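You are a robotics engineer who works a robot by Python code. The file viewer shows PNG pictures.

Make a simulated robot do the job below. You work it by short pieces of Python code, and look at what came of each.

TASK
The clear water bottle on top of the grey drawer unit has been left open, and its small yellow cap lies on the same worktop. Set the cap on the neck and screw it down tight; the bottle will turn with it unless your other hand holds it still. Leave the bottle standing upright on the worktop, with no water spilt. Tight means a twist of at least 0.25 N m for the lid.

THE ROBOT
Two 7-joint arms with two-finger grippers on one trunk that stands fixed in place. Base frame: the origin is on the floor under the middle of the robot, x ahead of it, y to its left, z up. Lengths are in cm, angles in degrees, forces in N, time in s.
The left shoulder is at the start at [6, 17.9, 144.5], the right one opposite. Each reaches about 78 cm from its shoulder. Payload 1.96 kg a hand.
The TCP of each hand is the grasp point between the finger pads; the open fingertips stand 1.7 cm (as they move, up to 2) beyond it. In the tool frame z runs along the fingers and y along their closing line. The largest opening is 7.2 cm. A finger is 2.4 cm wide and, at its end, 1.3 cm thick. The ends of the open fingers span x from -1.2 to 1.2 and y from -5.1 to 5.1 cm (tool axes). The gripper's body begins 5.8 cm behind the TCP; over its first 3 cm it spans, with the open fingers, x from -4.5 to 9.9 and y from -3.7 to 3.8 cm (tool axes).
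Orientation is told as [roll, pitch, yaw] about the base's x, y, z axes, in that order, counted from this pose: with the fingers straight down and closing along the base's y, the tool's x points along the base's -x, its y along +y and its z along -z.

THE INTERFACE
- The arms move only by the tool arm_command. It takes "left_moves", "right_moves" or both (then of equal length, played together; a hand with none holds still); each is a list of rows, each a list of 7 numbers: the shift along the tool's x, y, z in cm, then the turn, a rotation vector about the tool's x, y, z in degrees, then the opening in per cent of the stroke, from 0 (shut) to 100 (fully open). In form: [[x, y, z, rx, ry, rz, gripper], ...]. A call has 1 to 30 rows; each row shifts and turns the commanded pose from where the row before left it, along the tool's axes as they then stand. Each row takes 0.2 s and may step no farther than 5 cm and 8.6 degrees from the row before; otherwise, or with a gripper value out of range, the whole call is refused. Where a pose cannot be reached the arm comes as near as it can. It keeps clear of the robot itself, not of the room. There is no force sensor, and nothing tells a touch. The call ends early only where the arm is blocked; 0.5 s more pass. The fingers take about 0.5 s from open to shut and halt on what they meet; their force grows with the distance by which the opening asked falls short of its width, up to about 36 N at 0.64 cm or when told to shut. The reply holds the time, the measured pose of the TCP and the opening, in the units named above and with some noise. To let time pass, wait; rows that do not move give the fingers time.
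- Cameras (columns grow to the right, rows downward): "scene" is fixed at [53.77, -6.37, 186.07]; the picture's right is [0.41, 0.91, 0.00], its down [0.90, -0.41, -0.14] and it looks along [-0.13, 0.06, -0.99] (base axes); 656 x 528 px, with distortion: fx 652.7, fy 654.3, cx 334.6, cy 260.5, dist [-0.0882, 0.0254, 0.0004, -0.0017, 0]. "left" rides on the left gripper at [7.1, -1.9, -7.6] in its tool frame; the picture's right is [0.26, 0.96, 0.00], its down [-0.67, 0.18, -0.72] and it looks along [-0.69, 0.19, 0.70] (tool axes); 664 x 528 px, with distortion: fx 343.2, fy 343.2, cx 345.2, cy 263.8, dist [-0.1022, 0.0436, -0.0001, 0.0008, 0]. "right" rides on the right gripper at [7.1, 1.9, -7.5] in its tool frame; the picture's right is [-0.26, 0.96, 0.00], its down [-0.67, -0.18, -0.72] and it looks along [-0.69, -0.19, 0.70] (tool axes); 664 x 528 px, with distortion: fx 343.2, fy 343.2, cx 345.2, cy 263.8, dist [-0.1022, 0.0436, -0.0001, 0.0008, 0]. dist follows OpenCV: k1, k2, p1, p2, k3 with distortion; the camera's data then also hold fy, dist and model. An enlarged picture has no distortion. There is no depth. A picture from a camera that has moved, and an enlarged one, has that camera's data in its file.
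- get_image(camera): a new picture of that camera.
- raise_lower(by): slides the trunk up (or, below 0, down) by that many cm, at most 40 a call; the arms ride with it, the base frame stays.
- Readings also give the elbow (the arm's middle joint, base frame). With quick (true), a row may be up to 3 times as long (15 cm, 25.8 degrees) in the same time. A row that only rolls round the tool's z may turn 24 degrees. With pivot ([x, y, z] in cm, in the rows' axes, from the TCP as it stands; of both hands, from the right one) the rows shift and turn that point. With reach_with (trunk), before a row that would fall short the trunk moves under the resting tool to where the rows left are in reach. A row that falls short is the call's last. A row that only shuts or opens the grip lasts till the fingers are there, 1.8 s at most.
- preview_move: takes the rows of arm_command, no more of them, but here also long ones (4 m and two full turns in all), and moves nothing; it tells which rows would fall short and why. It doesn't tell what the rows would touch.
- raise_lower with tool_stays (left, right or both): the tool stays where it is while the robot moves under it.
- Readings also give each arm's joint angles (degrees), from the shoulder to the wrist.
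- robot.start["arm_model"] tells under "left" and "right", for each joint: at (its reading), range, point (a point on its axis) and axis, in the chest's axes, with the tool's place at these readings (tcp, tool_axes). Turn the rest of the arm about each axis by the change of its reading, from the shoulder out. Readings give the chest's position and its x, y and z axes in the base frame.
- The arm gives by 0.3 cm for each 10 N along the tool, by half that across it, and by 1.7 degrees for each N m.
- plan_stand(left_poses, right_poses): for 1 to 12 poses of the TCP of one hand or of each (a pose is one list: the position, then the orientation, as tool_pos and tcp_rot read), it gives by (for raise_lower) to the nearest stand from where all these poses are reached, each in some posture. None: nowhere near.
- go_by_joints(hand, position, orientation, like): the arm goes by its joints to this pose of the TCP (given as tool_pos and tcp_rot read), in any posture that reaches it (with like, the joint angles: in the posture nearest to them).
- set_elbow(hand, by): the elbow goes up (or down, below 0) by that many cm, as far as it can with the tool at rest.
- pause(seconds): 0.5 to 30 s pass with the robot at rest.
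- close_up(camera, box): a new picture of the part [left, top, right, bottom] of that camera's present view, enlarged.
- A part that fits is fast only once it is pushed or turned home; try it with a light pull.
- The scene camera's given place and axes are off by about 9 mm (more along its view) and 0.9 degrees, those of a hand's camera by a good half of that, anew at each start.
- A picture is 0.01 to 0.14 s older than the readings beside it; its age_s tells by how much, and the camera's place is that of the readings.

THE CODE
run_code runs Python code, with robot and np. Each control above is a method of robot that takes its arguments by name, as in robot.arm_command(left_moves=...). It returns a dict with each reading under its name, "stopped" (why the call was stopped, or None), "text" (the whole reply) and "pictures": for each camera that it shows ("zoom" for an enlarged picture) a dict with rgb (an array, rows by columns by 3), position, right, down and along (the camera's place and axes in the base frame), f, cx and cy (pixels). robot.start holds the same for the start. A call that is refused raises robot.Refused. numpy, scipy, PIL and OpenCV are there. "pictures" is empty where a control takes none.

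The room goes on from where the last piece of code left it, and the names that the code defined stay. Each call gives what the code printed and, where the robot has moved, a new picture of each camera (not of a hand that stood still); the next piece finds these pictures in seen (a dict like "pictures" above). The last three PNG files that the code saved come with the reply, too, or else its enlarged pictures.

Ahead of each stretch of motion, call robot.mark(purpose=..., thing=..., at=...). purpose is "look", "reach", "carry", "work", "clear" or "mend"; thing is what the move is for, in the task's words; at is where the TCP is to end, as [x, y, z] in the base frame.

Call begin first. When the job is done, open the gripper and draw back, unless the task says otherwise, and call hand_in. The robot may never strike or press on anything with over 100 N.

Request:
begin()

```text
The code runs in /workdir/runs/start0.
t: 0.0
left_tool_pos: [40.8, 17.33, 124.99]
left_tcp_rot: [0.0, 0.1, -0.1]
left_grip_width: 7.19
left_joint angles: [1.0, 23.8, 1.8, 121.8, -1.3, 34.3, 1.8]
left_elbow: [19.96, 17.89, 167.82]
right_tool_pos: [47.7, -27.64, 132.21]
right_tcp_rot: [0.1, 0.2, -0.1]
right_grip_width: 7.21
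right_joint angles: [13.2, 26.8, 0.0, 99.8, 0.0, 53.4, -13.1]
right_elbow: [20.78, -21.32, 166.9]
trunk travel left (down, up): [-99.0, 0.0]
chest position: [0.25, 0.02, 144.42]
chest axes: [[1.0, -0.0004, -0.0019], [0.0004, 1.0, 0.0003], [0.0019, -0.0003, 1.0]]
at 0 s; pictures: scene, right, left
```

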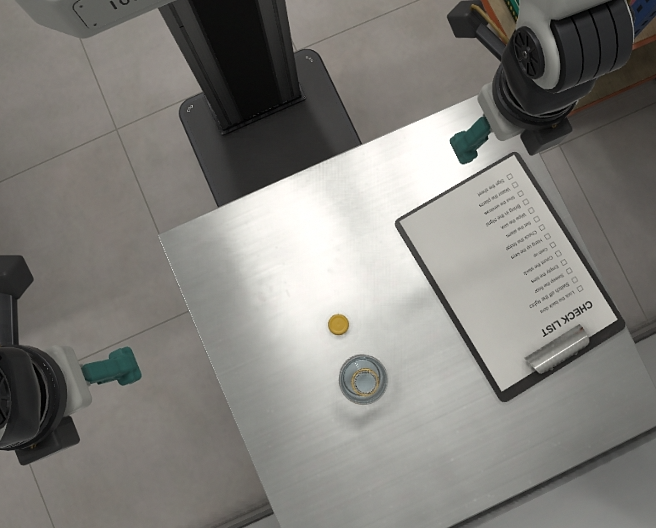

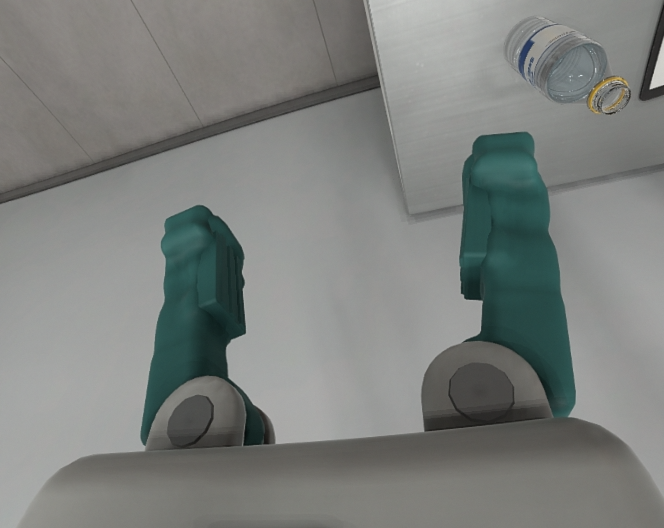

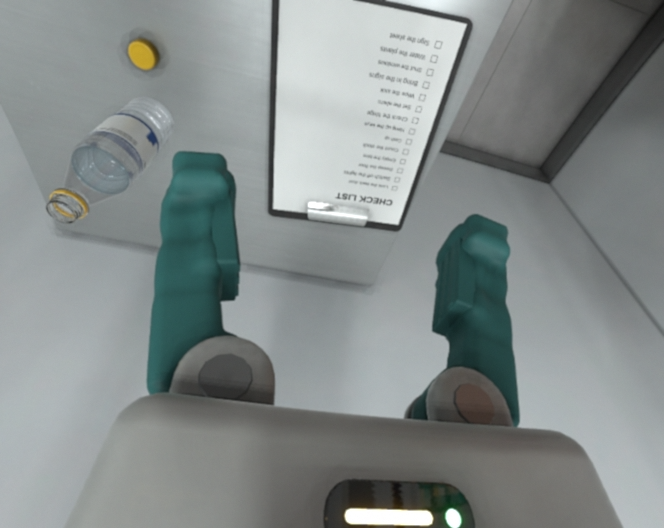

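```python
import json
st=robot.start
print(st.keys())
for k,v in st['pictures'].items():
    print(k,{a:(b if a!='rgb' else b.shape) for a,b in v.items()})
print(json.dumps(st['arm_model'],default=lambda o: np.array(o).tolist()))
z1=robot.close_up(camera='scene',box=[300,295,420,415])
z2=robot.close_up(camera='left',box=[30,20,230,240])
z3=robot.close_up(camera='right',box=[490,0,650,130])
print(z1.keys(), z1['pictures'].keys())
```

```text
dict_keys(['stopped', 'text', 't', 'left_tool_pos', 'left_tcp_rot', 'left_grip_width', 'left_joint angles', 'left_elbow', 'right_tool_pos', 'right_tcp_rot', 'right_grip_width', 'right_joint angles', 'right_elbow', 'trunk travel left (down, up)', 'chest position', 'chest axes', 'pictures', 'arm_model'])
scene {'position': array([ 53.77,  -6.37, 186.07]), 'right': array([0.412 , 0.9112, 0.    ]), 'down': array([ 0.9018, -0.4077, -0.1434]), 'along': array([-0.1306,  0.0591, -0.9897]), 'f': 652.7, 'cx': 334.6, 'cy': 260.5, 'fy': 654.3, 'dist': array([-0.0882,  0.0254,  0.0004, -0.0017,  0.    ]), 'model': 'radial', 'age_s': 0.117, 'rgb': (528, 656, 3)}
right {'position': array([ 40.49, -25.6 , 139.82]), 'right': array([2.621e-01, 9.651e-01, 2.000e-04]), 'down': array([ 0.6743, -0.1832,  0.7154]), 'along': array([ 0.6904, -0.1873, -0.6988]), 'f': 343.2, 'cx': 345.2, 'cy': 263.8, 'fy': 343.2, 'dist': array([-1.022e-01,  4.360e-02, -1.000e-04,  8.000e-04,  0.000e+00]), 'model': 'radial', 'age_s': 0.106, 'rgb': (528, 664, 3)}
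left {'position': array([ 33.72,  15.45, 132.61]), 'right': array([-0.2616,  0.9652, -0.0017]), 'down': array([0.6758, 0.1844, 0.7137]), 'along': array([ 0.6892,  0.1856, -0.7005]), 'f': 343.2, 'cx': 345.2, 'cy': 263.8, 'fy': 343.2, 'dist': array([-1.022e-01,  4.360e-02, -1.000e-04,  8.000e-04,  0.000e+00]), 'model': 'radial', 'age_s': 0.096, 'rgb': (528, 664, 3)}
{"left": {"at": [0.95, 23.85, 1.84, 121.79, -1.32, 34.33, 1.79], "range": [[-129.0, 129.0], [-18.0, 155.0], [-147.0, 147.0], [2.0, 147.0], [-164.0, 164.0], [-115.0, 55.0], [-172.0, 172.0]], "point": [[5.74, 17.89, -9.95], [5.72, 17.9, 0.05], [8.98, 17.95, 7.46], [19.75, 18.03, 23.36], [28.27, 17.83, 17.06], [40.32, 17.45, -0.48], [40.34, 17.45, -7.48]], "axis": [[-0.0019, 0.0003, 1.0], [-0.0166, 0.9999, -0.0003], [-0.4025, -0.007, -0.9154], [0.0127, 0.9998, -0.0132], [-0.566, 0.0181, 0.8242], [0.0317, 0.9995, -0.0002], [-0.0028, 0.0003, 1.0]], "slides": [false, false, false, false, false, false, false], "tcp": [40.37, 17.44, -19.28], "tool_axes": [[-1.0, 0.0005, -0.0028], [0.0005, 1.0, -0.0003], [0.0028, -0.0003, -1.0]]}, "right": {"at": [13.17, 26.77, 0.04, 99.78, -0.01, 53.39, -13.11], "range": [[-129.0, 129.0], [-18.0, 155.0], [-147.0, 147.0], [2.0, 147.0], [-164.0, 164.0], [-115.0, 55.0], [-172.0, 172.0]], "point": [[5.74, -17.82, -9.94], [5.72, -17.81, 0.06], [9.26, -18.64, 7.29], [20.52, -21.28, 22.63], [30.37, -23.57, 19.46], [47.05, -27.46, 6.81], [47.07, -27.46, -0.19]], "axis": [[0.0019, -0.0003, -1.0], [0.2278, 0.9737, 0.0002], [0.4368, -0.1023, 0.8937], [0.2272, 0.9739, 0.0005], [0.7835, -0.1825, -0.594], [0.227, 0.9739, 0.0003], [0.0029, -0.0004, -1.0]], "slides": [false, false, false, false, false, false, false], "tcp": [47.1, -27.47, -11.99], "tool_axes": [[-1.0, 0.0003, -0.0029], [0.0003, 1.0, -0.0004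], [0.0029, -0.0004, -1.0]]}}
dict_keys(['stopped', 'text', '4.37 times; it has an f, cx and cy of its own', 'pictures']) dict_keys(['zoom'])
at 0 s; pictures: 002_zoom.png, 003_zoom.png, 004_zoom.png
```

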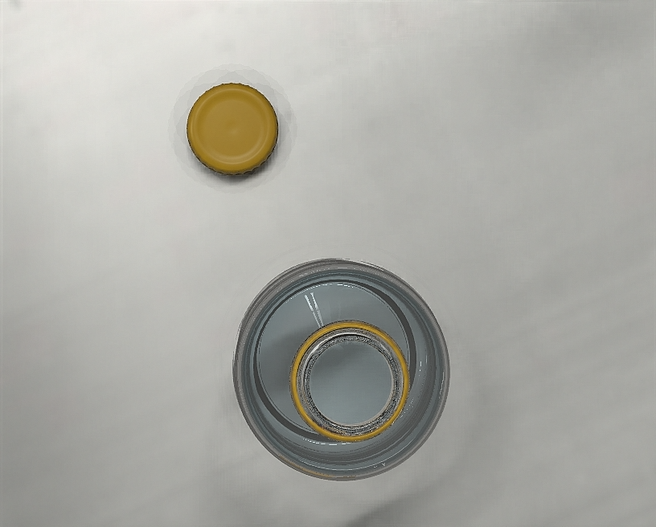

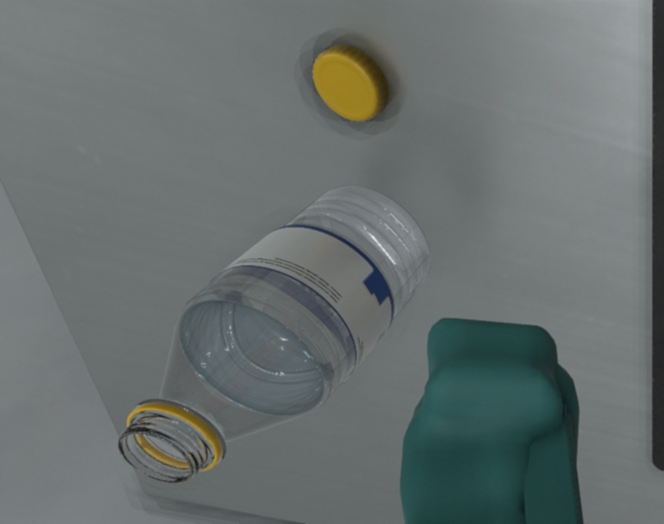

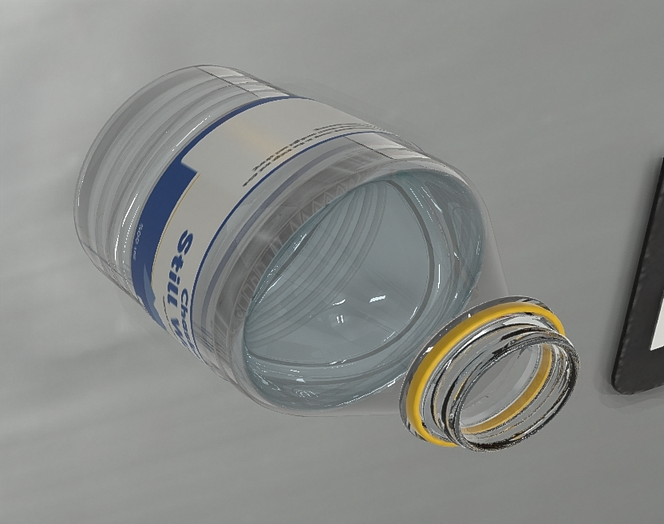

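```python
import cv2
from PIL import Image
from scipy.spatial.transform import Rotation as Rot
from scipy.optimize import least_squares
np.set_printoptions(precision=3,suppress=True)
def KD(p):
    K=np.array([[p['f'],0,p['cx']],[0,p.get('fy',p['f']),p['cy']],[0,0,1.]])
    d=np.array(p.get('dist',np.zeros(5)),float) if p.get('dist',None) is not None else np.zeros(5)
    return K,d
def Rc(p): return np.array([p['right'],p['down'],p['along']],float).T
def ray(p,u,v):
    K,d=KD(p)
    x=cv2.undistortPointsIter(np.array([[[u,v]]],float),K,d,None,None,(3,100,1e-9))[0,0]
    r=Rc(p)@np.array([x[0],x[1],1]); return np.array(p['position'],float),r/np.linalg.norm(r)
def proj(p,X):
    X=np.atleast_2d(np.array(X,float)); K,d=KD(p)
    c=(X-np.array(p['position']))@Rc(p)
    return cv2.projectPoints(c,np.zeros(3),np.zeros(3),K,d)[0][:,0]
def tri(rs):
    A=np.zeros((3,3));b=np.zeros(3)
    for o,r in rs:
        M=np.eye(3)-np.outer(r,r);A+=M;b+=M@o
    X=np.linalg.solve(A,b)
    return X,[np.linalg.norm(np.cross(X-o,r)) for o,r in rs]
def onz(p,u,v,z):
    o,r=ray(p,u,v);return o+r*(z-o[2])/r[2]
Z1,Z2,Z3=[z['pictures']['zoom'] for z in (z1,z2,z3)]
for Z in (Z1,Z2,Z3): print({a:(b if a!='rgb' else b.shape) for a,b in Z.items()})
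S=st['pictures']
print('cap',tri([ray(Z1,232.5,128),ray(Z2,347,85)]))
print('neck',tri([ray(Z1,352,386),ray(Z2,157,454),ray(Z3,516,392)]))
print('neck lr',tri([ray(Z2,157,454),ray(Z3,516,392)]))
print('ring',tri([ray(Z1,350.5,382),ray(Z2,174,436),ray(Z3,489,375)]))
print('clipboard corners')
print(tri([ray(S['scene'],502,402),ray(S['left'],269,215),ray(S['right'],640,100)]))
print(tri([ray(S['scene'],626,328),ray(S['left'],401,231)]))
print(tri([ray(S['scene'],518,151),ray(S['left'],473,20)]))
```

```text
{'position': array([ 53.77,  -6.37, 186.07]), 'right': array([0.412, 0.911, 0.   ]), 'down': array([ 0.902, -0.408, -0.143]), 'along': array([-0.131,  0.059, -0.99 ]), 'f': 2852.4, 'cx': 215.7, 'cy': -150.6, 'age_s': 0.117, 'rgb': (527, 656, 3)}
{'position': array([ 33.72,  15.45, 132.61]), 'right': array([-0.262,  0.965, -0.002]), 'down': array([0.676, 0.184, 0.714]), 'along': array([ 0.689,  0.186, -0.701]), 'f': 763.8, 'cx': 825.5, 'cy': 577.0, 'age_s': 0.096, 'rgb': (524, 664, 3)}
{'position': array([ 40.49, -25.6 , 139.82]), 'right': array([0.262, 0.965, 0.   ]), 'down': array([ 0.674, -0.183,  0.715]), 'along': array([ 0.69 , -0.187, -0.699]), 'f': 1262.6, 'cx': -536.7, 'cy': 1030.5, 'age_s': 0.106, 'rgb': (524, 664, 3)}
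cap (array([49.581, -4.271, 89.515]), [np.float64(0.42909473194959813), np.float64(0.4290947319495986)])
neck (array([ 57.739,  -4.595, 108.472]), [np.float64(0.5520575921329263), np.float64(0.3357846478592359), np.float64(0.4169936286118225)])
neck lr (array([ 57.273,  -4.714, 108.746]), [np.float64(0.1292198531852998), np.float64(0.12921985318531307)])
ring (array([ 57.704,  -4.586, 107.354]), [np.float64(0.5500591744957789), np.float64(0.3474538038482482), np.float64(0.38801282113854507)])
clipboard corners
(array([69.882, 12.887, 87.956]), [np.float64(0.7648477802353845), np.float64(0.5939707011342312), np.float64(0.58901218264301)])
(array([68.78 , 35.662, 86.521]), [np.float64(0.6612964691443063), np.float64(0.6612964691443098)])
(array([36.86 , 31.609, 88.702]), [np.float64(0.997517600642521), np.float64(0.9975176006425285)])
at 0 s; pictures: none, as the robot has not moved
```

```python
a=robot.close_up(camera='scene',box=[0,240,200,480])['pictures']['zoom']
b=robot.close_up(camera='scene',box=[430,0,656,180])['pictures']['zoom']
c=robot.close_up(camera='left',box=[130,130,540,450])['pictures']['zoom']
ZA,ZB,ZC=a,b,c
```

```text
at 0 s; pictures: 005_zoom.png, 006_zoom.png, 007_zoom.png
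```

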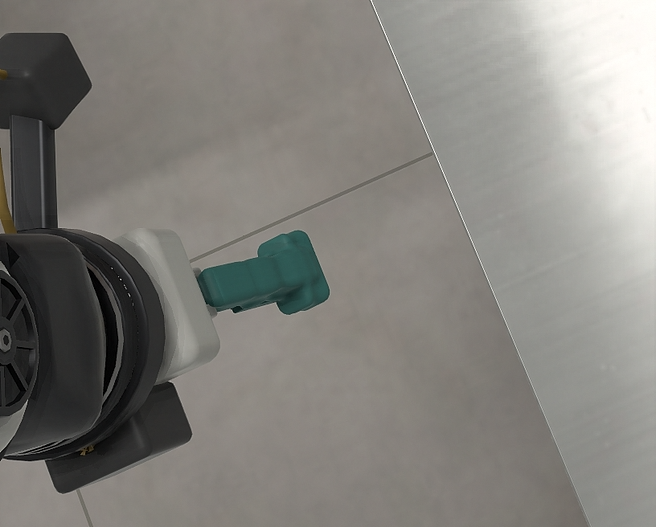

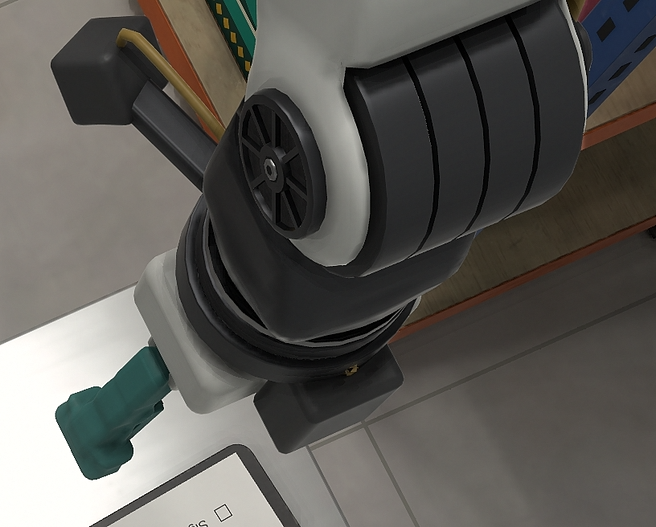

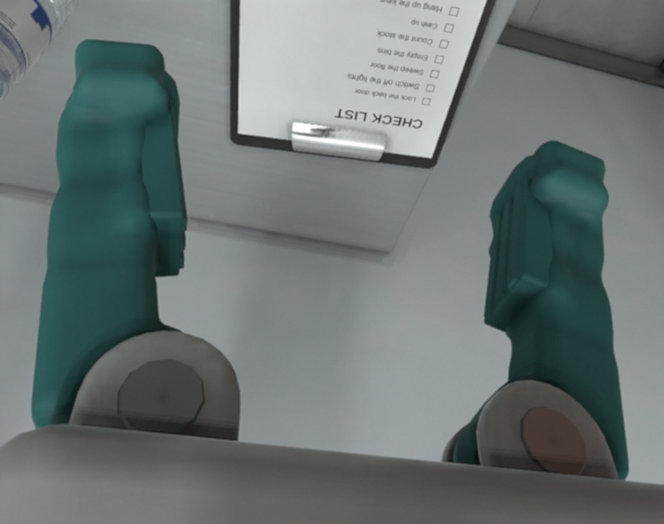

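```python
AM=st['arm_model']
def fk(hand,q,pts=False):
    m=AM[hand]; R=np.eye(3); t=np.zeros(3); P=[]
    for i in range(7):
        a=np.array(m['axis'][i],float);a/=np.linalg.norm(a);p=np.array(m['point'][i],float)
        P.append(R@p+t)
        Ri=Rot.from_rotvec(a*np.radians(q[i]-m['at'][i])).as_matrix()
        t=R@(p-Ri@p)+t; R=R@Ri
    T=np.array(m['tool_axes'],float).T
    pos=R@np.array(m['tcp'],float)+t
    return (pos,R@T,np.array(P)) if pts else (pos,R@T)
R0=np.diag([-1.,1,-1])
def rpy2R(r): return Rot.from_euler('xyz',r,degrees=True).as_matrix()@R0
def R2rpy(R): return Rot.from_matrix(R@R0.T).as_euler('xyz',degrees=True)
def ik(hand,pos,R,cz,q0,w=0.002):
    rg=np.array(AM[hand]['range'],float)
    tgt=np.array(pos,float)-np.array([0.25,0.02,cz])
    def f(q):
        p,Rr=fk(hand,q)
        return np.r_[p-tgt,np.degrees(Rot.from_matrix(Rr@R.T).as_rotvec())*0.3,w*(q-q0)]
    q0=np.clip(q0,rg[:,0]+.01,rg[:,1]-.01)
    s=least_squares(f,q0,bounds=(rg[:,0],rg[:,1]))
    return s.x,np.linalg.norm(s.fun[:6])
qR=np.array(st['right_joint angles']);qL=np.array(st['left_joint angles'])
for cz in (144.4,138,132,128,124,120):
    for nm,pos,yaw in (('pick',[49.5,-4.3,90],90),('screw',[57.4,-4.6,110],90),('above',[57.4,-4.6,113],90)):
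        q,e=ik('right',pos,rpy2R([0,0,yaw]),cz,qR)
        print(cz,nm,q.round(0),round(e,2))
print(robot.plan_stand(right_poses=[[49.5,-4.3,90,0,0,90],[57.4,-4.6,110,0,0,170],[57.4,-4.6,110,0,0,0],[57.4,-4.6,113,0,0,0]]))
```

```text
144.4 pick [-13. 111.  10.  33. -16.  37. -68.] 0.01
144.4 screw [ -8.  79.  13.  53. -17.  50. -69.] 0.0
144.4 above [ -7.  74.  14.  57. -17.  51. -68.] 0.0
138 pick [-10.  92.  12.  59. -23.  31. -60.] 0.0
138 screw [ -6.  68.  15.  60. -17.  53. -68.] 0.0
138 above [ -8.  64.  12.  63. -13.  55. -69.] 0.0
132 pick [ -8.  79.  13.  73. -25.  31. -57.] 0.0
132 screw [-14.  58.   1.  66.  -0.  55. -75.] 0.33
132 above [-14.  53.   0.  69.  -0.  55. -75.] 0.84
128 pick [ -7.  72.  14.  79. -25.  33. -57.] 0.0
128 screw [-14.  52.   0.  70.  -0.  55. -76.] 1.03
128 above [-14.  47.   0.  73.  -0.  55. -76.] 1.65
124 pick [ -6.  65.  15.  84. -25.  35. -57.] 0.0
124 screw [-14.  45.   0.  74.  -0.  55. -76.] 1.87
124 above [-14.  41.   0.  76.  -0.  55. -76.] 2.57
120 pick [ -5.  58.  17.  88. -24.  38. -57.] 0.0
120 screw [-14.  40.   0.  77.  -0.  55. -76.] 2.81
120 above [-14.  36.   0.  78.  -0.  55. -76.] 3.59
{'stopped': None, 'text': 'by: -20.0', 'by': -20.0, 'pictures': {}}
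at 0 s; pictures: scene
```

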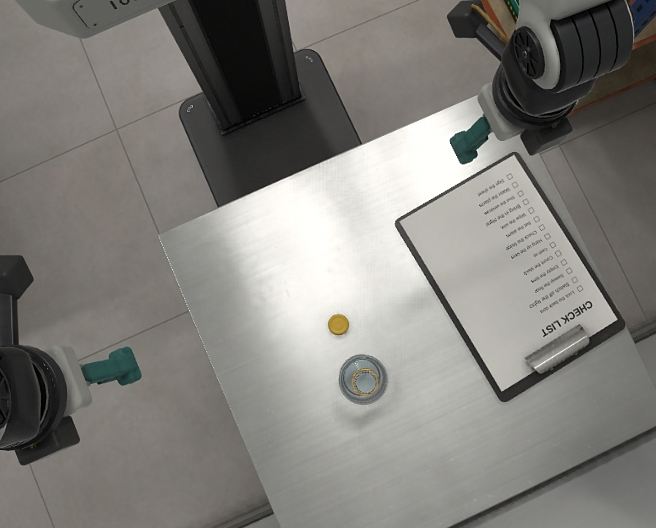

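```python
def sideR(az,pitch,camdown=True):
    a,p=np.radians([az,pitch])
    z=np.array([np.cos(a)*np.cos(p),np.sin(a)*np.cos(p),-np.sin(p)])
    y=np.array([-np.sin(a),np.cos(a),0.]) * (1 if camdown else -1)
    return np.array([np.cross(y,z),y,z]).T
for cz in (144.4,140):
  for cd in (True,False):
    for az in (-30,-45,-60,-75):
      for pt in ((0,15,25) if cd else (0,)):
        R=sideR(az,pt,cd)
        best=None
        for q0 in ([qL] if cd else [qL+np.array([0,40,0,-60,0,-80,s]) for s in (-160,160)]):
            q,e=ik('left',[57.4,-4.6,98.5],R,cz,q0)
            if best is None or e<best[1]: best=(q,e)
        print(cz,cd,az,pt,best[0].round(0),round(best[1],2))
```

```text
144.4 True -30 0 [-21. 133.   0.  14. -11. -57.   6.] 0.47
144.4 True -30 15 [-17. 112.   6.  48. -17. -54.   0.] 0.0
144.4 True -30 25 [-16. 104.   7.  57. -16. -44.  -2.] 0.0
144.4 True -45 0 [-16. 132.  -9.  14. -27. -59.  20.] 1.28
144.4 True -45 15 [-14. 115.   0.  40. -38. -54.  16.] 0.01
144.4 True -45 25 [-12. 106.   5.  50. -44. -44.  14.] 0.0
144.4 True -60 0 [-12. 130. -15.  14. -39. -63.  31.] 2.8
144.4 True -60 15 [-13. 127. -22.  14. -44. -55.  40.] 0.53
144.4 True -60 25 [-15. 114. -12.  33. -57. -51.  37.] 0.01
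144.4 True -75 0 [-10. 127. -20.  14. -49. -67.  38.] 4.8
144.4 True -75 15 [-12. 125. -28.  14. -54. -61.  45.] 2.69
144.4 True -75 25 [-13. 123. -33.  14. -58. -57.  52.] 1.53
144.4 False -30 0 [ -23.  133.  -12.   14.    2.  -57. -172.] 0.47
144.4 False -45 0 [ -17.  132.  -13.   14.  -22.  -59. -159.] 1.28
144.4 False -60 0 [ -13.  130.  -19.   14.  -35.  -63. -148.] 2.8
144.4 False -75 0 [ -11.  128.  -24.   14.  -45.  -68. -141.] 4.8
140 True -30 0 [-17. 112.   6.  49. -17. -70.   0.] 0.0
140 True -30 15 [-14.  99.   8.  65. -17. -58.  -3.] 0.0
140 True -30 25 [-14.  93.   8.  70. -15. -47.  -4.] 0.0
140 True -45 0 [-13. 115.   1.  40. -35. -69.  13.] 0.01
140 True -45 15 [ -9. 101.   7.  59. -42. -56.   8.] 0.0
140 True -45 25 [ -7.  95.  10.  66. -44. -44.   7.] 0.0
140 True -60 0 [-12. 127. -18.  14. -38. -67.  34.] 0.52
140 True -60 15 [-11. 106.  -4.  46. -57. -60.  26.] 0.01
140 True -60 25 [-11.  98.  -1.  54. -64. -50.  27.] 0.01
140 True -75 0 [-10. 125. -23.  14. -48. -72.  41.] 2.68
140 True -75 15 [-11. 122. -30.  14. -54. -66.  49.] 0.66
140 True -75 25 [-15. 111. -22.  30. -67. -63.  47.] 0.01
140 False -30 0 [ -26.  112.   -8.   49.   -1.  -71. -172.] 0.0
140 False -45 0 [ -18.  115.   -8.   40.  -25.  -71. -163.] 0.0
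140 False -60 0 [ -13.  128.  -23.   14.  -34.  -68. -145.] 0.52
140 False -75 0 [ -11.  125.  -28.   14.  -43.  -73. -138.] 2.68
at 0 s; pictures: none, as the robot has not moved
```

```python
def cu(cam,box): return robot.close_up(camera=cam,box=[int(round(b)) for b in box])['pictures']['zoom']
R_neck0=cu('right',[560,50,664,134])
L_neck0=cu('left',[20,165,130,252])
L_cap0=cu('left',[90,10,200,97])
```

```text
at 0 s; pictures: 010_zoom.png, 011_zoom.png, 012_zoom.png
```

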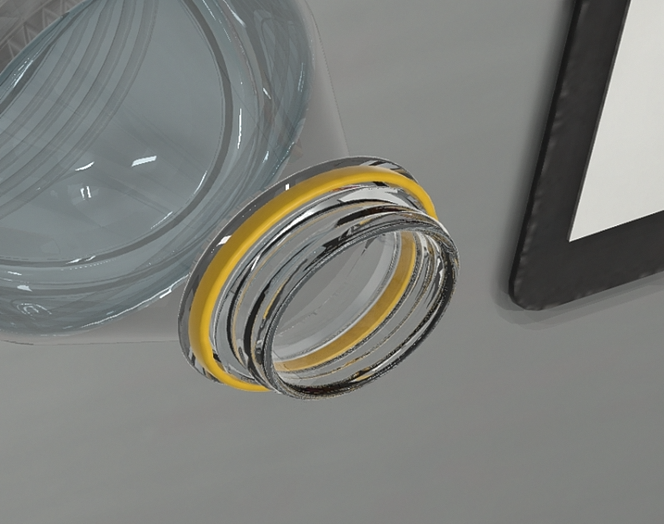

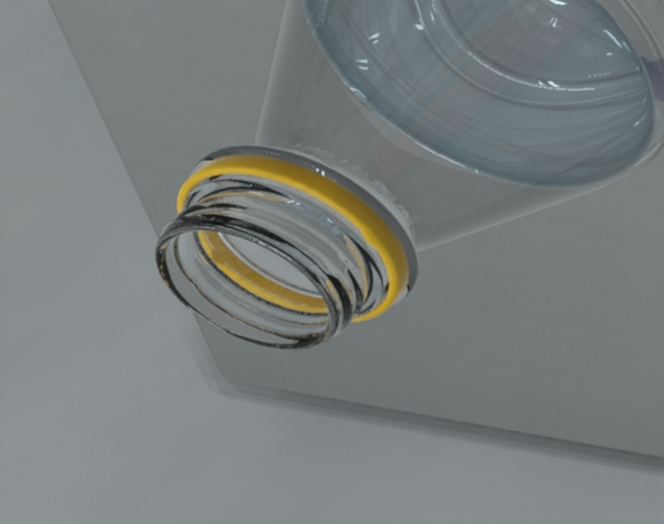

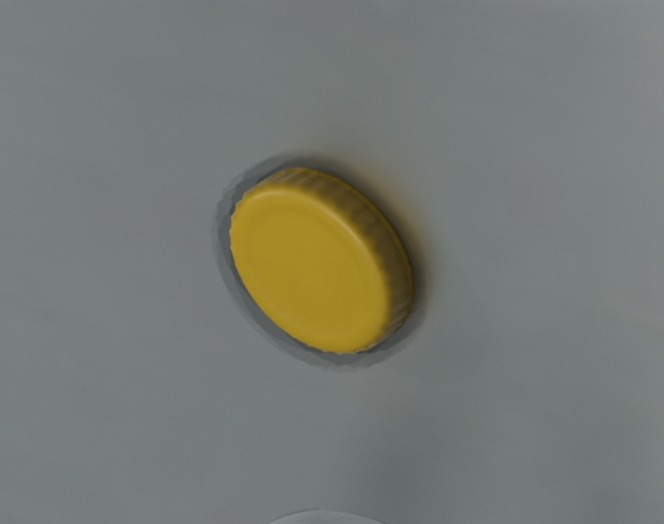

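```python
TH=np.linspace(0,2*np.pi,181)[:-1]
def circ(c,r,ax=None):
    P=np.c_[r*np.cos(TH),r*np.sin(TH),0*TH]
    if ax is not None: P=P@ax.T
    return P+np.array(c)
def pdist(poly,pts):
    # signed distance of pts to closed polygon (positive outside)
    c=poly.astype(np.float64); a=c; b=np.roll(c,-1,0); ab=b-a
    pts=np.asarray(pts,float)
    ap=pts[:,None]-a[None]; t=np.clip((ap*ab).sum(-1)/np.maximum((ab*ab).sum(-1),1e-12),0,1)
    d=np.linalg.norm(ap-t[...,None]*ab,axis=-1).min(1)
    c32=c.astype(np.float32)
    s=np.array([-1 if cv2.pointPolygonTest(c32,(float(x),float(y)),False)>0 else 1 for x,y in pts])
    return d*s
def hull(uv):
    i=cv2.convexHull(uv.astype(np.float32),returnPoints=False)[:,0]; return uv[i]
def ymask(p,smin=110):
    h=cv2.cvtColor(np.ascontiguousarray(p['rgb']),cv2.COLOR_RGB2HSV)
    return ((h[...,0]>14)&(h[...,0]<35)&(h[...,1]>smin)&(h[...,2]>35)).astype(np.uint8)
def contour(m,near=None,step=4):
    cs,_=cv2.findContours(m,cv2.RETR_EXTERNAL,cv2.CHAIN_APPROX_NONE)
    cs=[c for c in cs if len(c)>40]
    c=max(cs,key=cv2.contourArea) if near is None else min(cs,key=lambda c:np.linalg.norm(c[:,0].mean(0)-near))
    return c[::step,0].astype(float)
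def show(p,curves,name,pts=None):
    im=np.ascontiguousarray(p['rgb']).copy()
    for i,cv_ in enumerate(curves):
        uv=proj(p,cv_) if cv_.shape[1]==3 else cv_
        cv2.polylines(im,[np.round(uv*16).astype(np.int32)],True,[(255,0,0),(0,255,0),(0,120,255),(255,0,255)][i%4],1,cv2.LINE_AA,4)
    if pts is not None:
        for x,y in pts: cv2.circle(im,(int(x),int(y)),2,(255,255,255),-1)
    Image.fromarray(im).save(name)
capobs=[(L_cap0,contour(ymask(L_cap0))),(Z1,contour(ymask(Z1),near=(232,128)))]
def capsil(p,x): return hull(proj(p,np.r_[circ(x[:3],x[3]),circ([x[0],x[1],x[2]-x[4]],x[3])]))
def f(x):
    return np.concatenate([pdist(capsil(p,x[:5])+ (x[5:7] if i==1 else 0),c) for i,(p,c) in enumerate(capobs)]+[0.02*x[5:7]])
s=least_squares(f,[49.5,-4.3,89.5,1.55,1.2,0,0],diff_step=None,x_scale=[1,1,1,1,1,30,30]);print('cap',s.x,np.std(s.fun))
rimR=[(262,362),(268,325),(300,272),(345,236),(400,219),(440,226),(458,258),(450,300),(415,350),(360,388),(305,400),(273,388)]
rimL=[(155,255),(165,233),(200,222),(250,230),(300,256),(335,295),(339,325),(320,345),(285,349),(230,335),(180,303),(160,275)]
def f(x): return np.r_[pdist(proj(R_neck0,circ(x[:3],x[3])),rimR),pdist(proj(L_neck0,circ(x[:3],x[3])),rimL)]
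s=least_squares(f,[57.3,-4.7,108.7,1.3]);print('rim',s.x,np.std(s.fun))
n=s.x
prof=[(88.3,3.2),(93,3.2),(98,3.2),(101,3.2),(107,1.6),(n[2],n[3])]
show(Z2,[circ([n[0],n[1],z],r) for z,r in prof],'o1.png')
show(Z3,[circ([n[0],n[1],z],r) for z,r in prof],'o2.png')
```

```text
cap [ 50.31   -5.867  86.832   1.551   1.276  44.108 -36.532] 1.1814889178846233
rim [ 57.333  -4.75  108.794   1.276] 7.778002668067932
at 0 s; pictures: o1.png, o2.png
```

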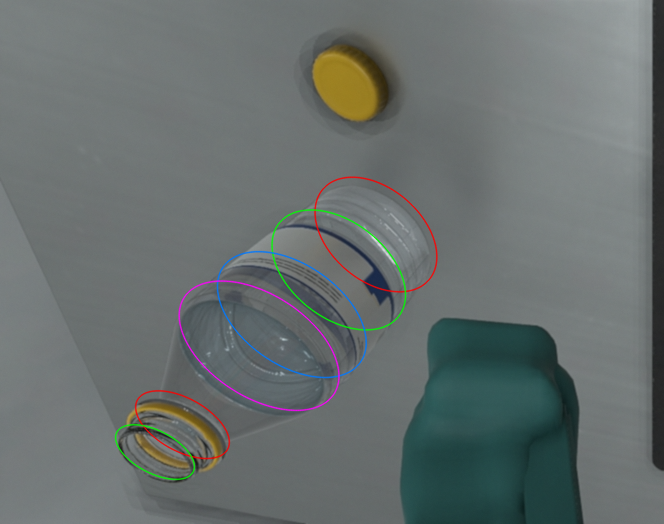

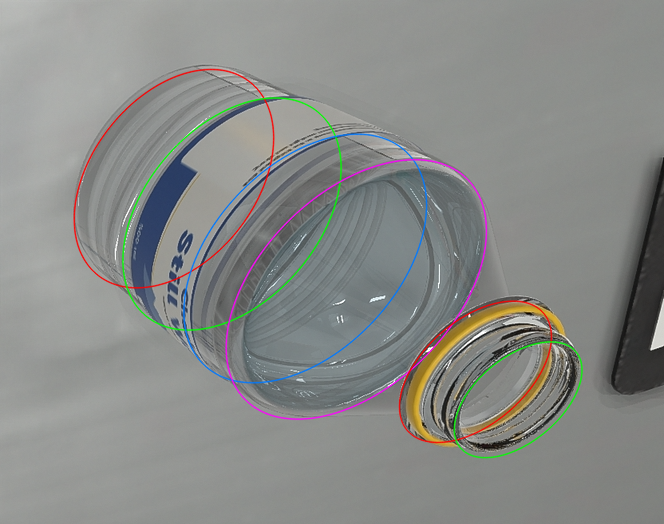

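```python
from scipy.spatial.transform import Slerp
CMD={h:[np.array(st[h+'_tool_pos'],float),rpy2R(st[h+'_tcp_rot']),100.] for h in ('left','right')}
def ease(n,a=0.3):
    t=(np.arange(n)+.5)/n; v=np.minimum(1,np.minimum(t,1-t)/a); v=np.sin(v*np.pi/2); return np.cumsum(v)/v.sum()
def line(c,p,R,g,n,a=0.3):
    p0,R_0,g0=c; rv=Rot.from_matrix(R_0.T@R).as_rotvec()
    return [[p0+(np.array(p,float)-p0)*s,R_0@Rot.from_rotvec(rv*s).as_matrix(),g0+(g-g0)*s] for s in ease(n,a)]
def rows(c,poses):
    out=[];p0,R_0,_=c
    for p,R,g in poses:
        out.append([*(R_0.T@(p-p0)),*np.degrees(Rot.from_matrix(R_0.T@R).as_rotvec()),float(np.clip(g,0,100))]);p0,R_0=p,R
    return [[float(v) for v in r] for r in out]
def mx(r):
    r=np.array(r);return len(r),np.linalg.norm(r[:,:3],axis=1).max().round(2),np.linalg.norm(r[:,3:6],axis=1).max().round(2)
LOG=[]
def go(left=None,right=None,**kw):
    a={}
    if left is not None:a['left_moves']=rows(CMD['left'],left)
    if right is not None:a['right_moves']=rows(CMD['right'],right)
    r=robot.arm_command(**a,**kw)
    if left is not None:CMD['left']=list(left[-1])
    if right is not None:CMD['right']=list(right[-1])
    LOG.append(r);print(r['text']);print('stopped',r['stopped'])
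    for h in CMD:
        print(h,'meas-cmd',np.array(r[h+'_tool_pos'])-CMD[h][0],np.degrees(Rot.from_matrix(rpy2R(r[h+'_tcp_rot'])@CMD[h][1].T).as_rotvec()))
    return r
RH=sideR(-50,20); HOLD=np.array([57.4,-4.7,97.5])
PRE=HOLD-20*RH[:,2]
L1=line(CMD['left'],PRE,RH,100,15)
R1=line(CMD['right'],[48.8,-4.6,104],rpy2R([0,0,90]),70,15)
print(mx(rows(CMD['left'],L1)),mx(rows(CMD['right'],R1)))
Lp=L1+[[HOLD,RH,100]]*6
Rp=R1+[[np.array([49.5,-4.4,90.4]),rpy2R([0,0,90]),70],[np.array([49.,-4.4,112]),rpy2R([0,0,90]),70],[np.array([57.4,-4.7,114]),rpy2R([0,0,135]),70],[np.array([57.4,-4.7,109.8]),rpy2R([0,0,178]),70],[np.array([57.4,-4.7,109.8]),rpy2R([0,0,20]),70],[np.array([57.4,-4.7,109.8]),rpy2R([0,0,-140]),70]]
print(robot.preview_move(left_moves=rows(CMD['left'],Lp))['text'])
print(robot.preview_move(right_moves=rows(CMD['right'],Rp))['text'])
```

```text
(15, np.float64(1.91), np.float64(7.16)) (15, np.float64(3.1), np.float64(7.66))
left hand would fall short: row 16, 17, 18, 19, 20, 21 (row 16: the arm would meet the robot's body; short by 1.3 cm and 0.0 degrees; the last pose is in reach with the trunk moved by -5.0 cm; with reach_with the robot looks for a place from which the rows are in reach)
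every row is in reach
at 0 s; pictures: scene
```

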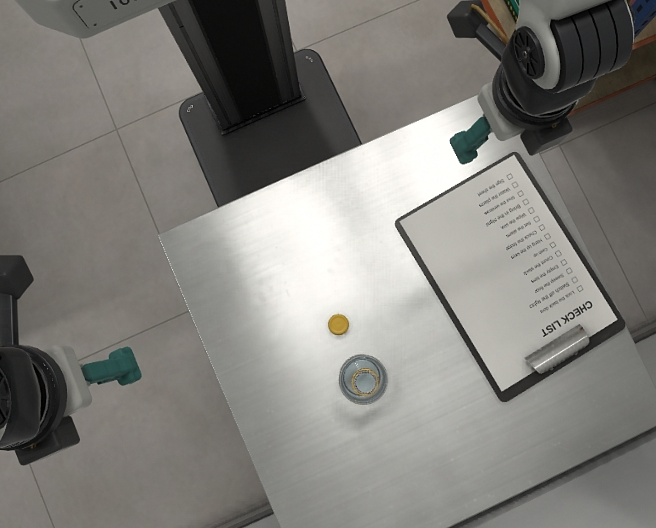

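```python
def sh(P,d): return [[p+np.array([0,0,d]),R,g] for p,R,g in P]
for d in (0,2,3,4,5):
    for az,pt,z in ((-50,20,97.5),(-42,20,98),(-45,24,98)):
        RH_=sideR(az,pt);H_=np.array([57.4,-4.7,z]);PRE_=H_-20*RH_[:,2]
        P=line(CMD['left'],PRE_+[0,0,d],RH_,100,15);P+=line(P[-1],H_+[0,0,d]+RH_[:,2]*0.5,RH_,100,8)
        print(d,az,pt,robot.preview_move(left_moves=rows(CMD['left'],P))['text'][:150])
    print(d,'right',robot.preview_move(right_moves=rows(CMD['right'],sh(Rp[14:],d)))['text'][:200])
```

```text
0 -50 20 left hand would fall short: row 23 (row 23: the arm would meet the robot's body; short by 1.0 cm and 0.0 degrees; the last pose is in reach with the t
0 -42 20 every row is in reach
0 -45 24 every row is in reach
0 right every row is in reach
2 -50 20 every row is in reach
2 -42 20 every row is in reach
2 -45 24 every row is in reach
2 right every row is in reach
3 -50 20 every row is in reach
3 -42 20 every row is in reach
3 -45 24 every row is in reach
3 right every row is in reach
4 -50 20 every row is in reach
4 -42 20 every row is in reach
4 -45 24 every row is in reach
4 right every row is in reach
5 -50 20 every row is in reach
5 -42 20 every row is in reach
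5 -45 24 every row is in reach
5 right every row is in reach
at 0 s; pictures: scene
```

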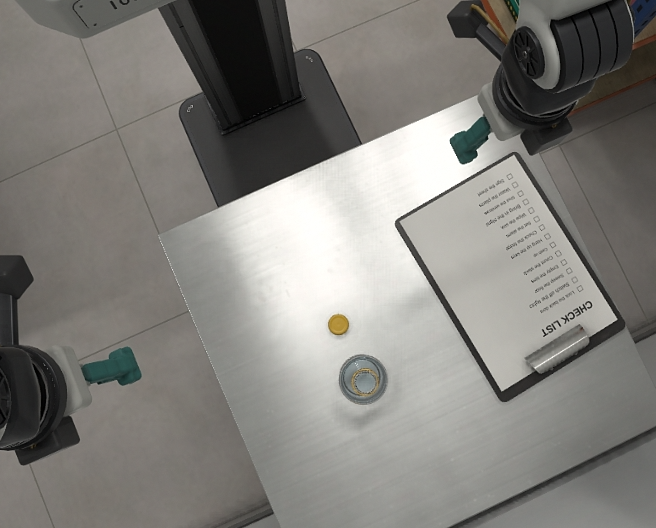

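```python
robot.mark(purpose='reach',thing='yellow cap (right hand) and water bottle (left hand)',at=[48.8,-4.6,104])
r=robot.raise_lower(by=-3);print(r['text'])
for h in CMD: CMD[h]=[np.array(r[h+'_tool_pos'],float),rpy2R(r[h+'_tcp_rot']),100.]
RH=sideR(-46,20); HOLD=np.array([57.4,-4.7,97.5]); PRE=HOLD-20*RH[:,2]
L1=line(CMD['left'],PRE,RH,100,14)
R1=line(CMD['right'],[48.8,-4.6,104],rpy2R([0,0,90]),70,14)
print(mx(rows(CMD['left'],L1)),mx(rows(CMD['right'],R1)))
print(robot.preview_move(left_moves=rows(CMD['left'],L1),right_moves=rows(CMD['right'],R1))['text'])
r=go(L1,R1)
```

```text
t: 1.1
left_tool_pos: [40.81, 17.31, 121.89]
left_tcp_rot: [0.0, 0.1, -0.1]
left_grip_width: 7.19
left_joint angles: [1.0, 23.9, 1.9, 121.8, -1.4, 34.3, 1.9]
left_elbow: [20.01, 18.07, 164.65]
right_tool_pos: [47.48, -27.51, 129.18]
right_tcp_rot: [0.1, 0.2, -0.1]
right_grip_width: 7.21
right_joint angles: [13.4, 26.8, 0.3, 99.8, -0.2, 53.4, -12.9]
right_elbow: [20.82, -21.54, 164.47]
trunk travel left (down, up): [-96.0, 3.0]
chest position: [0.28, -0.02, 141.53]
chest axes: [[1.0, 0.0, -0.0017], [0.0, 1.0, 0.0003], [0.0017, -0.0003, 1.0]]
(14, np.float64(1.81), np.float64(7.48)) (14, np.float64(3.1), np.float64(8.21))
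every row is in reach
t: 4.9
left_tool_pos: [44.39, 8.95, 104.52]
left_tcp_rot: [-0.7, -69.9, -45.4]
left_grip_width: 7.19
left_joint angles: [50.9, 91.0, 31.1, 109.7, -75.3, -40.0, -26.9]
left_elbow: [24.39, 37.39, 136.98]
right_tool_pos: [49.05, -4.55, 104.03]
right_tcp_rot: [-0.2, 0.1, 90.0]
right_grip_width: 5.1
right_joint angles: [-6.1, 67.2, 14.6, 84.3, -26.5, 31.6, -55.2]
right_elbow: [31.99, -14.24, 147.83]
left joints allow a turn about the tool's z of: [210.0, -200.0]
right joints allow a turn about the tool's z of: [280.0, -140.0]
trunk travel left (down, up): [-96.0, 3.0]
chest position: [0.35, 0.14, 140.52]
chest axes: [[1.0, 0.0, -0.0023], [0.0, 1.0, -0.0009], [0.0023, 0.0009, 1.0]]
stopped None
left meas-cmd [0.045 0.131 0.18 ] [-0.096  0.242 -0.058]
right meas-cmd [0.25 0.05 0.03] [-0.1 -0.2  0. ]
at 5 s; pictures: scene, right, left
```

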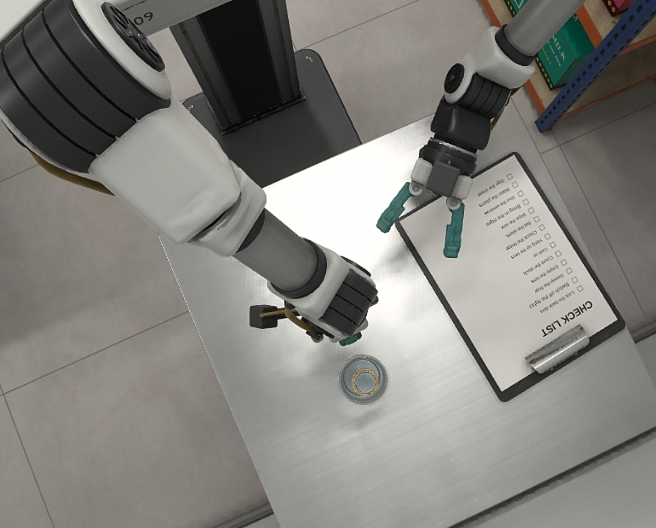

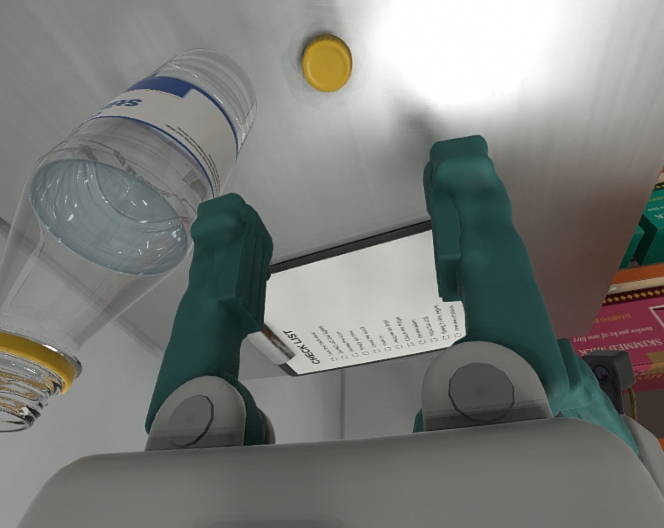

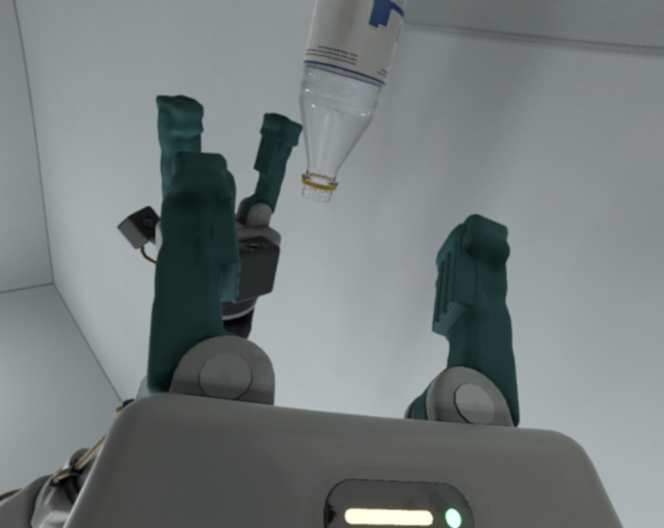

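```python
P1=dict(seen); RD1=r
R_cap1=cu('right',[272,20,382,107])
L_neck1=cu('left',[265,135,375,222])
L_fing1=cu('left',[130,80,340,250])
```

```text
at 5 s; pictures: 041_zoom.png, 042_zoom.png, 043_zoom.png
```

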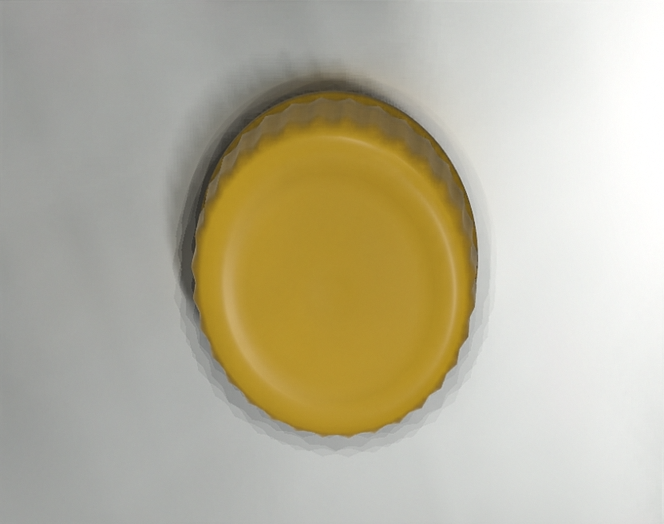

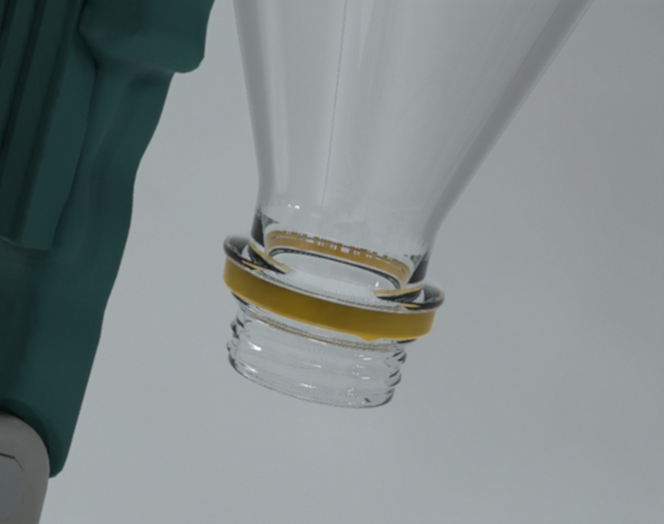

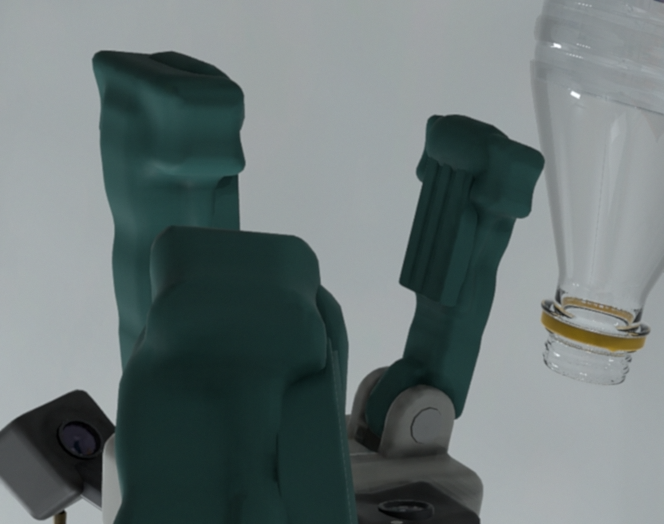

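```python
L_body1=cu('left',[240,0,480,210])
R_body1=cu('right',[0,30,330,440])
R_fing1=cu('right',[160,110,560,400])
```

```text
at 5 s; pictures: 044_zoom.png, 045_zoom.png, 046_zoom.png
```

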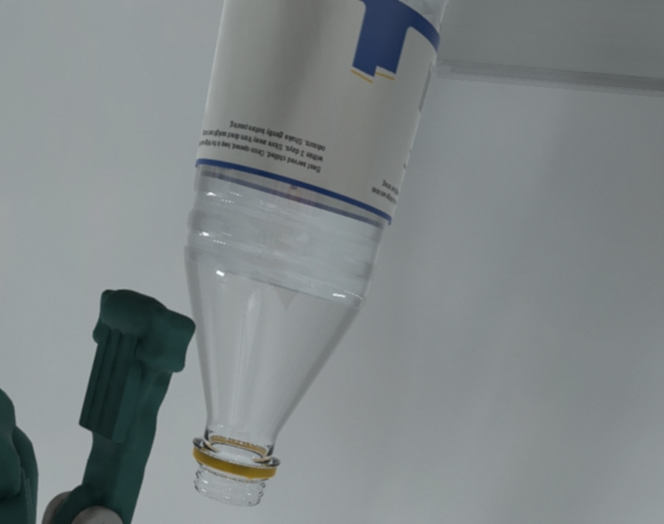

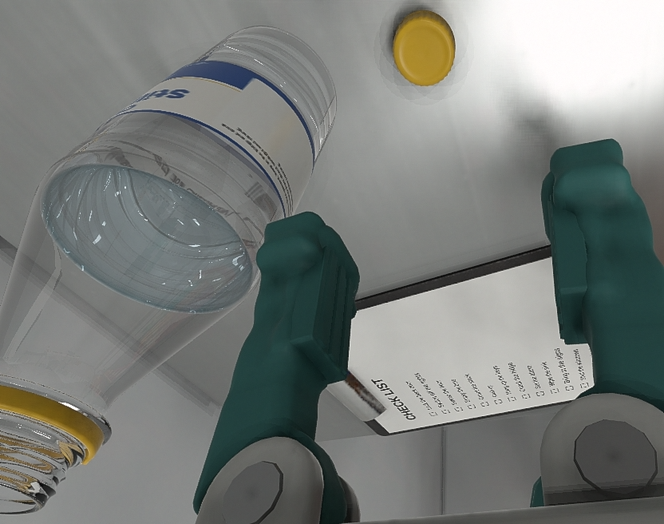

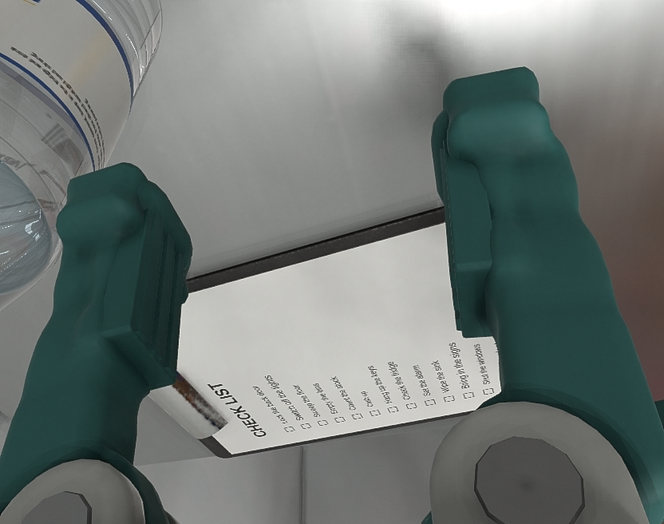

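```python
R_fa1=cu('right',[140,185,340,345])
R_fb1=cu('right',[360,125,590,310])
R_piv1=cu('right',[140,300,560,470])
```

```text
at 5 s; pictures: 047_zoom.png, 048_zoom.png, 049_zoom.png
```

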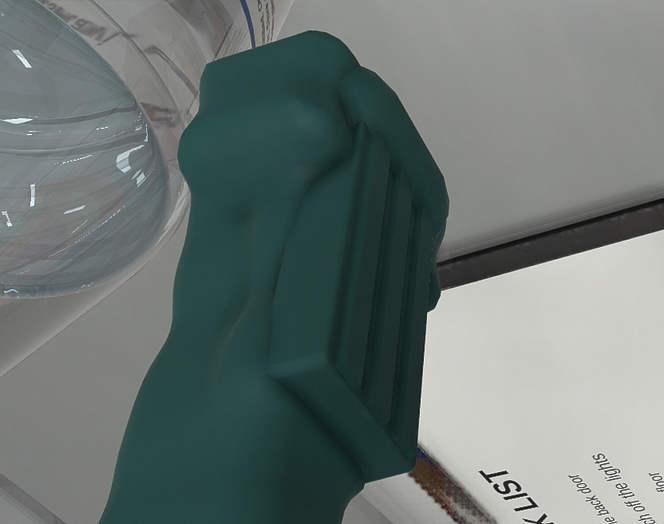

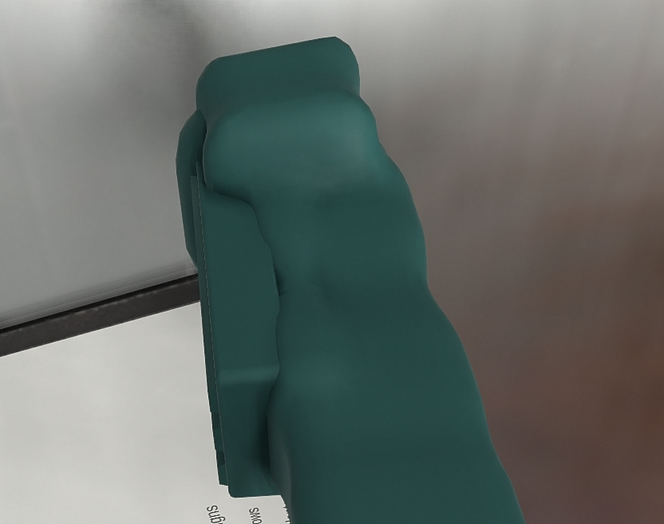

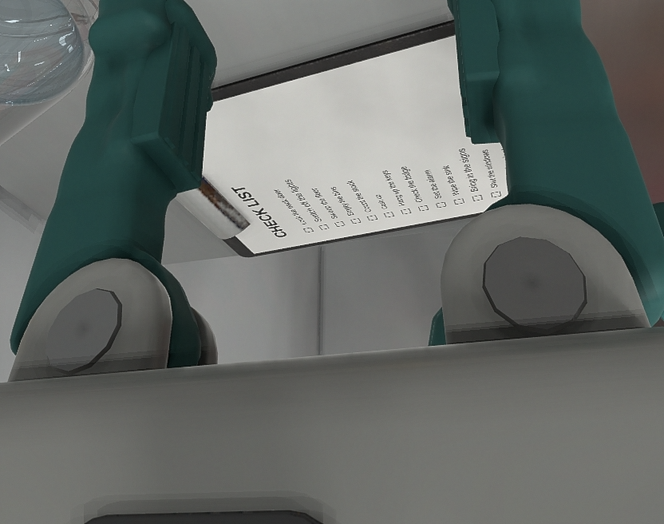

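```python
CAMT={'right':np.array([7.1,1.9,-7.5]),'left':np.array([7.1,-1.9,-7.6])}
def toolcam(p,rd,h):
    R=rpy2R(rd[h+'_tcp_rot']);t=np.array(rd[h+'_tool_pos'])
    q=dict(p);q['position']=R.T@(np.array(p['position'])-t)
    for k in('right','down','along'):q[k]=R.T@np.array(p[k])
    return q
for p_,rd,h in((R_fa1,RD1,'right'),(R_neck0,st,'right'),(L_neck1,RD1,'left'),(L_neck0,st,'left')):
    q=toolcam(p_,rd,h);print(h,q['position'],q['right'],q['down'],q['along'])
def sym(pa,ua,pb,ub,rd=RD1,h='right'):
    o,r1=ray(toolcam(pa,rd,h),*ua);_,r2=ray(toolcam(pb,rd,h),*ub)
    M=np.array([1,-1,1.])
    X,e=tri([(o*M,r1*M),(o,r2)]);return X,round(e[0],3),'per unit gap',((X-o)/(2*X[1]))
print('near back',sym(R_fa1,(328,358),R_fb1,(217,375)))
print('far back',sym(R_fa1,(414,472),R_fb1,(229,497)))
print('near front',sym(R_fa1,(360,122),R_fb1,(197,160)))
print('near back outer',sym(R_fa1,(268,370),R_fb1,(278,368)))
print('tip outer',sym(R_fa1,(205,64),R_fb1,(340,37)))
print('tip inner',sym(R_fa1,(318,31),R_fb1,(215,58)))
print('pivot',sym(R_piv1,(84,330),R_piv1,(534,283)))
capobs=[(L_cap0,contour(ymask(L_cap0))),(R_cap1,contour(ymask(R_cap1,90)))]
def f(x): return np.concatenate([pdist(capsil(p,x[:5]),c) for i,(p,c) in enumerate(capobs)])
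s=least_squares(f,[49.5,-4.3,89.5,1.55,1.2]);print('cap',s.x,np.std(s.fun))
def f(x): return pdist(capsil(R_cap1,[x[0],x[1],x[2],1.5,x[3]]),capobs[1][1])
s=least_squares(f,[49.5,-4.3,89.5,1.2]);print('cap r=1.5',s.x,np.std(s.fun))
```

```text
right [ 7.053  2.024 -7.545] [-0.261  0.965  0.001] [-0.674 -0.181 -0.716] [-0.691 -0.188  0.698]
right [ 7.24   2.041 -7.581] [-0.26   0.966  0.001] [-0.672 -0.181 -0.718] [-0.693 -0.187  0.696]
left [ 7.138 -2.101 -7.754] [ 0.263  0.965 -0.003] [-0.674  0.181 -0.717] [-0.691  0.191  0.697]
left [ 7.09  -1.892 -7.608] [0.263 0.965 0.002] [-0.674  0.186 -0.715] [-0.69   0.187  0.699]
near back (array([ 0.984,  2.663, -1.79 ]), np.float64(0.02), 'per unit gap', array([-1.14,  0.12,  1.08]))
far back (array([-0.702,  2.647, -1.86 ]), np.float64(0.016), 'per unit gap', array([-1.465,  0.118,  1.074]))
near front (array([1.073, 3.044, 1.393]), np.float64(0.023), 'per unit gap', array([-0.982,  0.168,  1.468]))
near back outer (array([ 1.047,  3.161, -1.881]), np.float64(0.008), 'per unit gap', array([-0.95 ,  0.18 ,  0.896]))
tip outer (array([1.694, 4.757, 2.181]), np.float64(0.008), 'per unit gap', array([-0.563,  0.287,  1.022]))
tip inner (array([1.671, 3.466, 2.383]), np.float64(0.03), 'per unit gap', array([-0.776,  0.208,  1.432]))
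pivot (array([ 1.179,  2.783, -5.181]), np.float64(0.001), 'per unit gap', array([-1.056,  0.136,  0.425]))
cap [49.996 -5.657 87.206  1.628  1.001] 4.403129905072544
cap r=1.5 [ 5.024e+01 -5.131e+00  8.608e+01 -2.027e+09] 27.210352858225143
at 5 s; pictures: none, as the robot has not moved
```

```python
L_rf1=cu('left',[200,100,370,235])
im=S['right']['rgb']
a=cv2.resize(im[195:355,150:270],None,fx=5,fy=5,interpolation=cv2.INTER_CUBIC)
b=cv2.resize(im[150:310,440:560],None,fx=5,fy=5,interpolation=cv2.INTER_CUBIC)
Image.fromarray(np.clip(np.hstack([a,b]).astype(float)*1.8,0,255).astype(np.uint8)).save('o1.png')
Image.fromarray(np.clip(cv2.resize(L_rf1['rgb'],None,fx=2,fy=2,interpolation=cv2.INTER_CUBIC).astype(float)*2.0,0,255).astype(np.uint8)).save('o2.png')
show(R_cap1,[],'o3.png',capobs[1][1])
```

```text
at 5 s; pictures: o1.png, o2.png, o3.png
```

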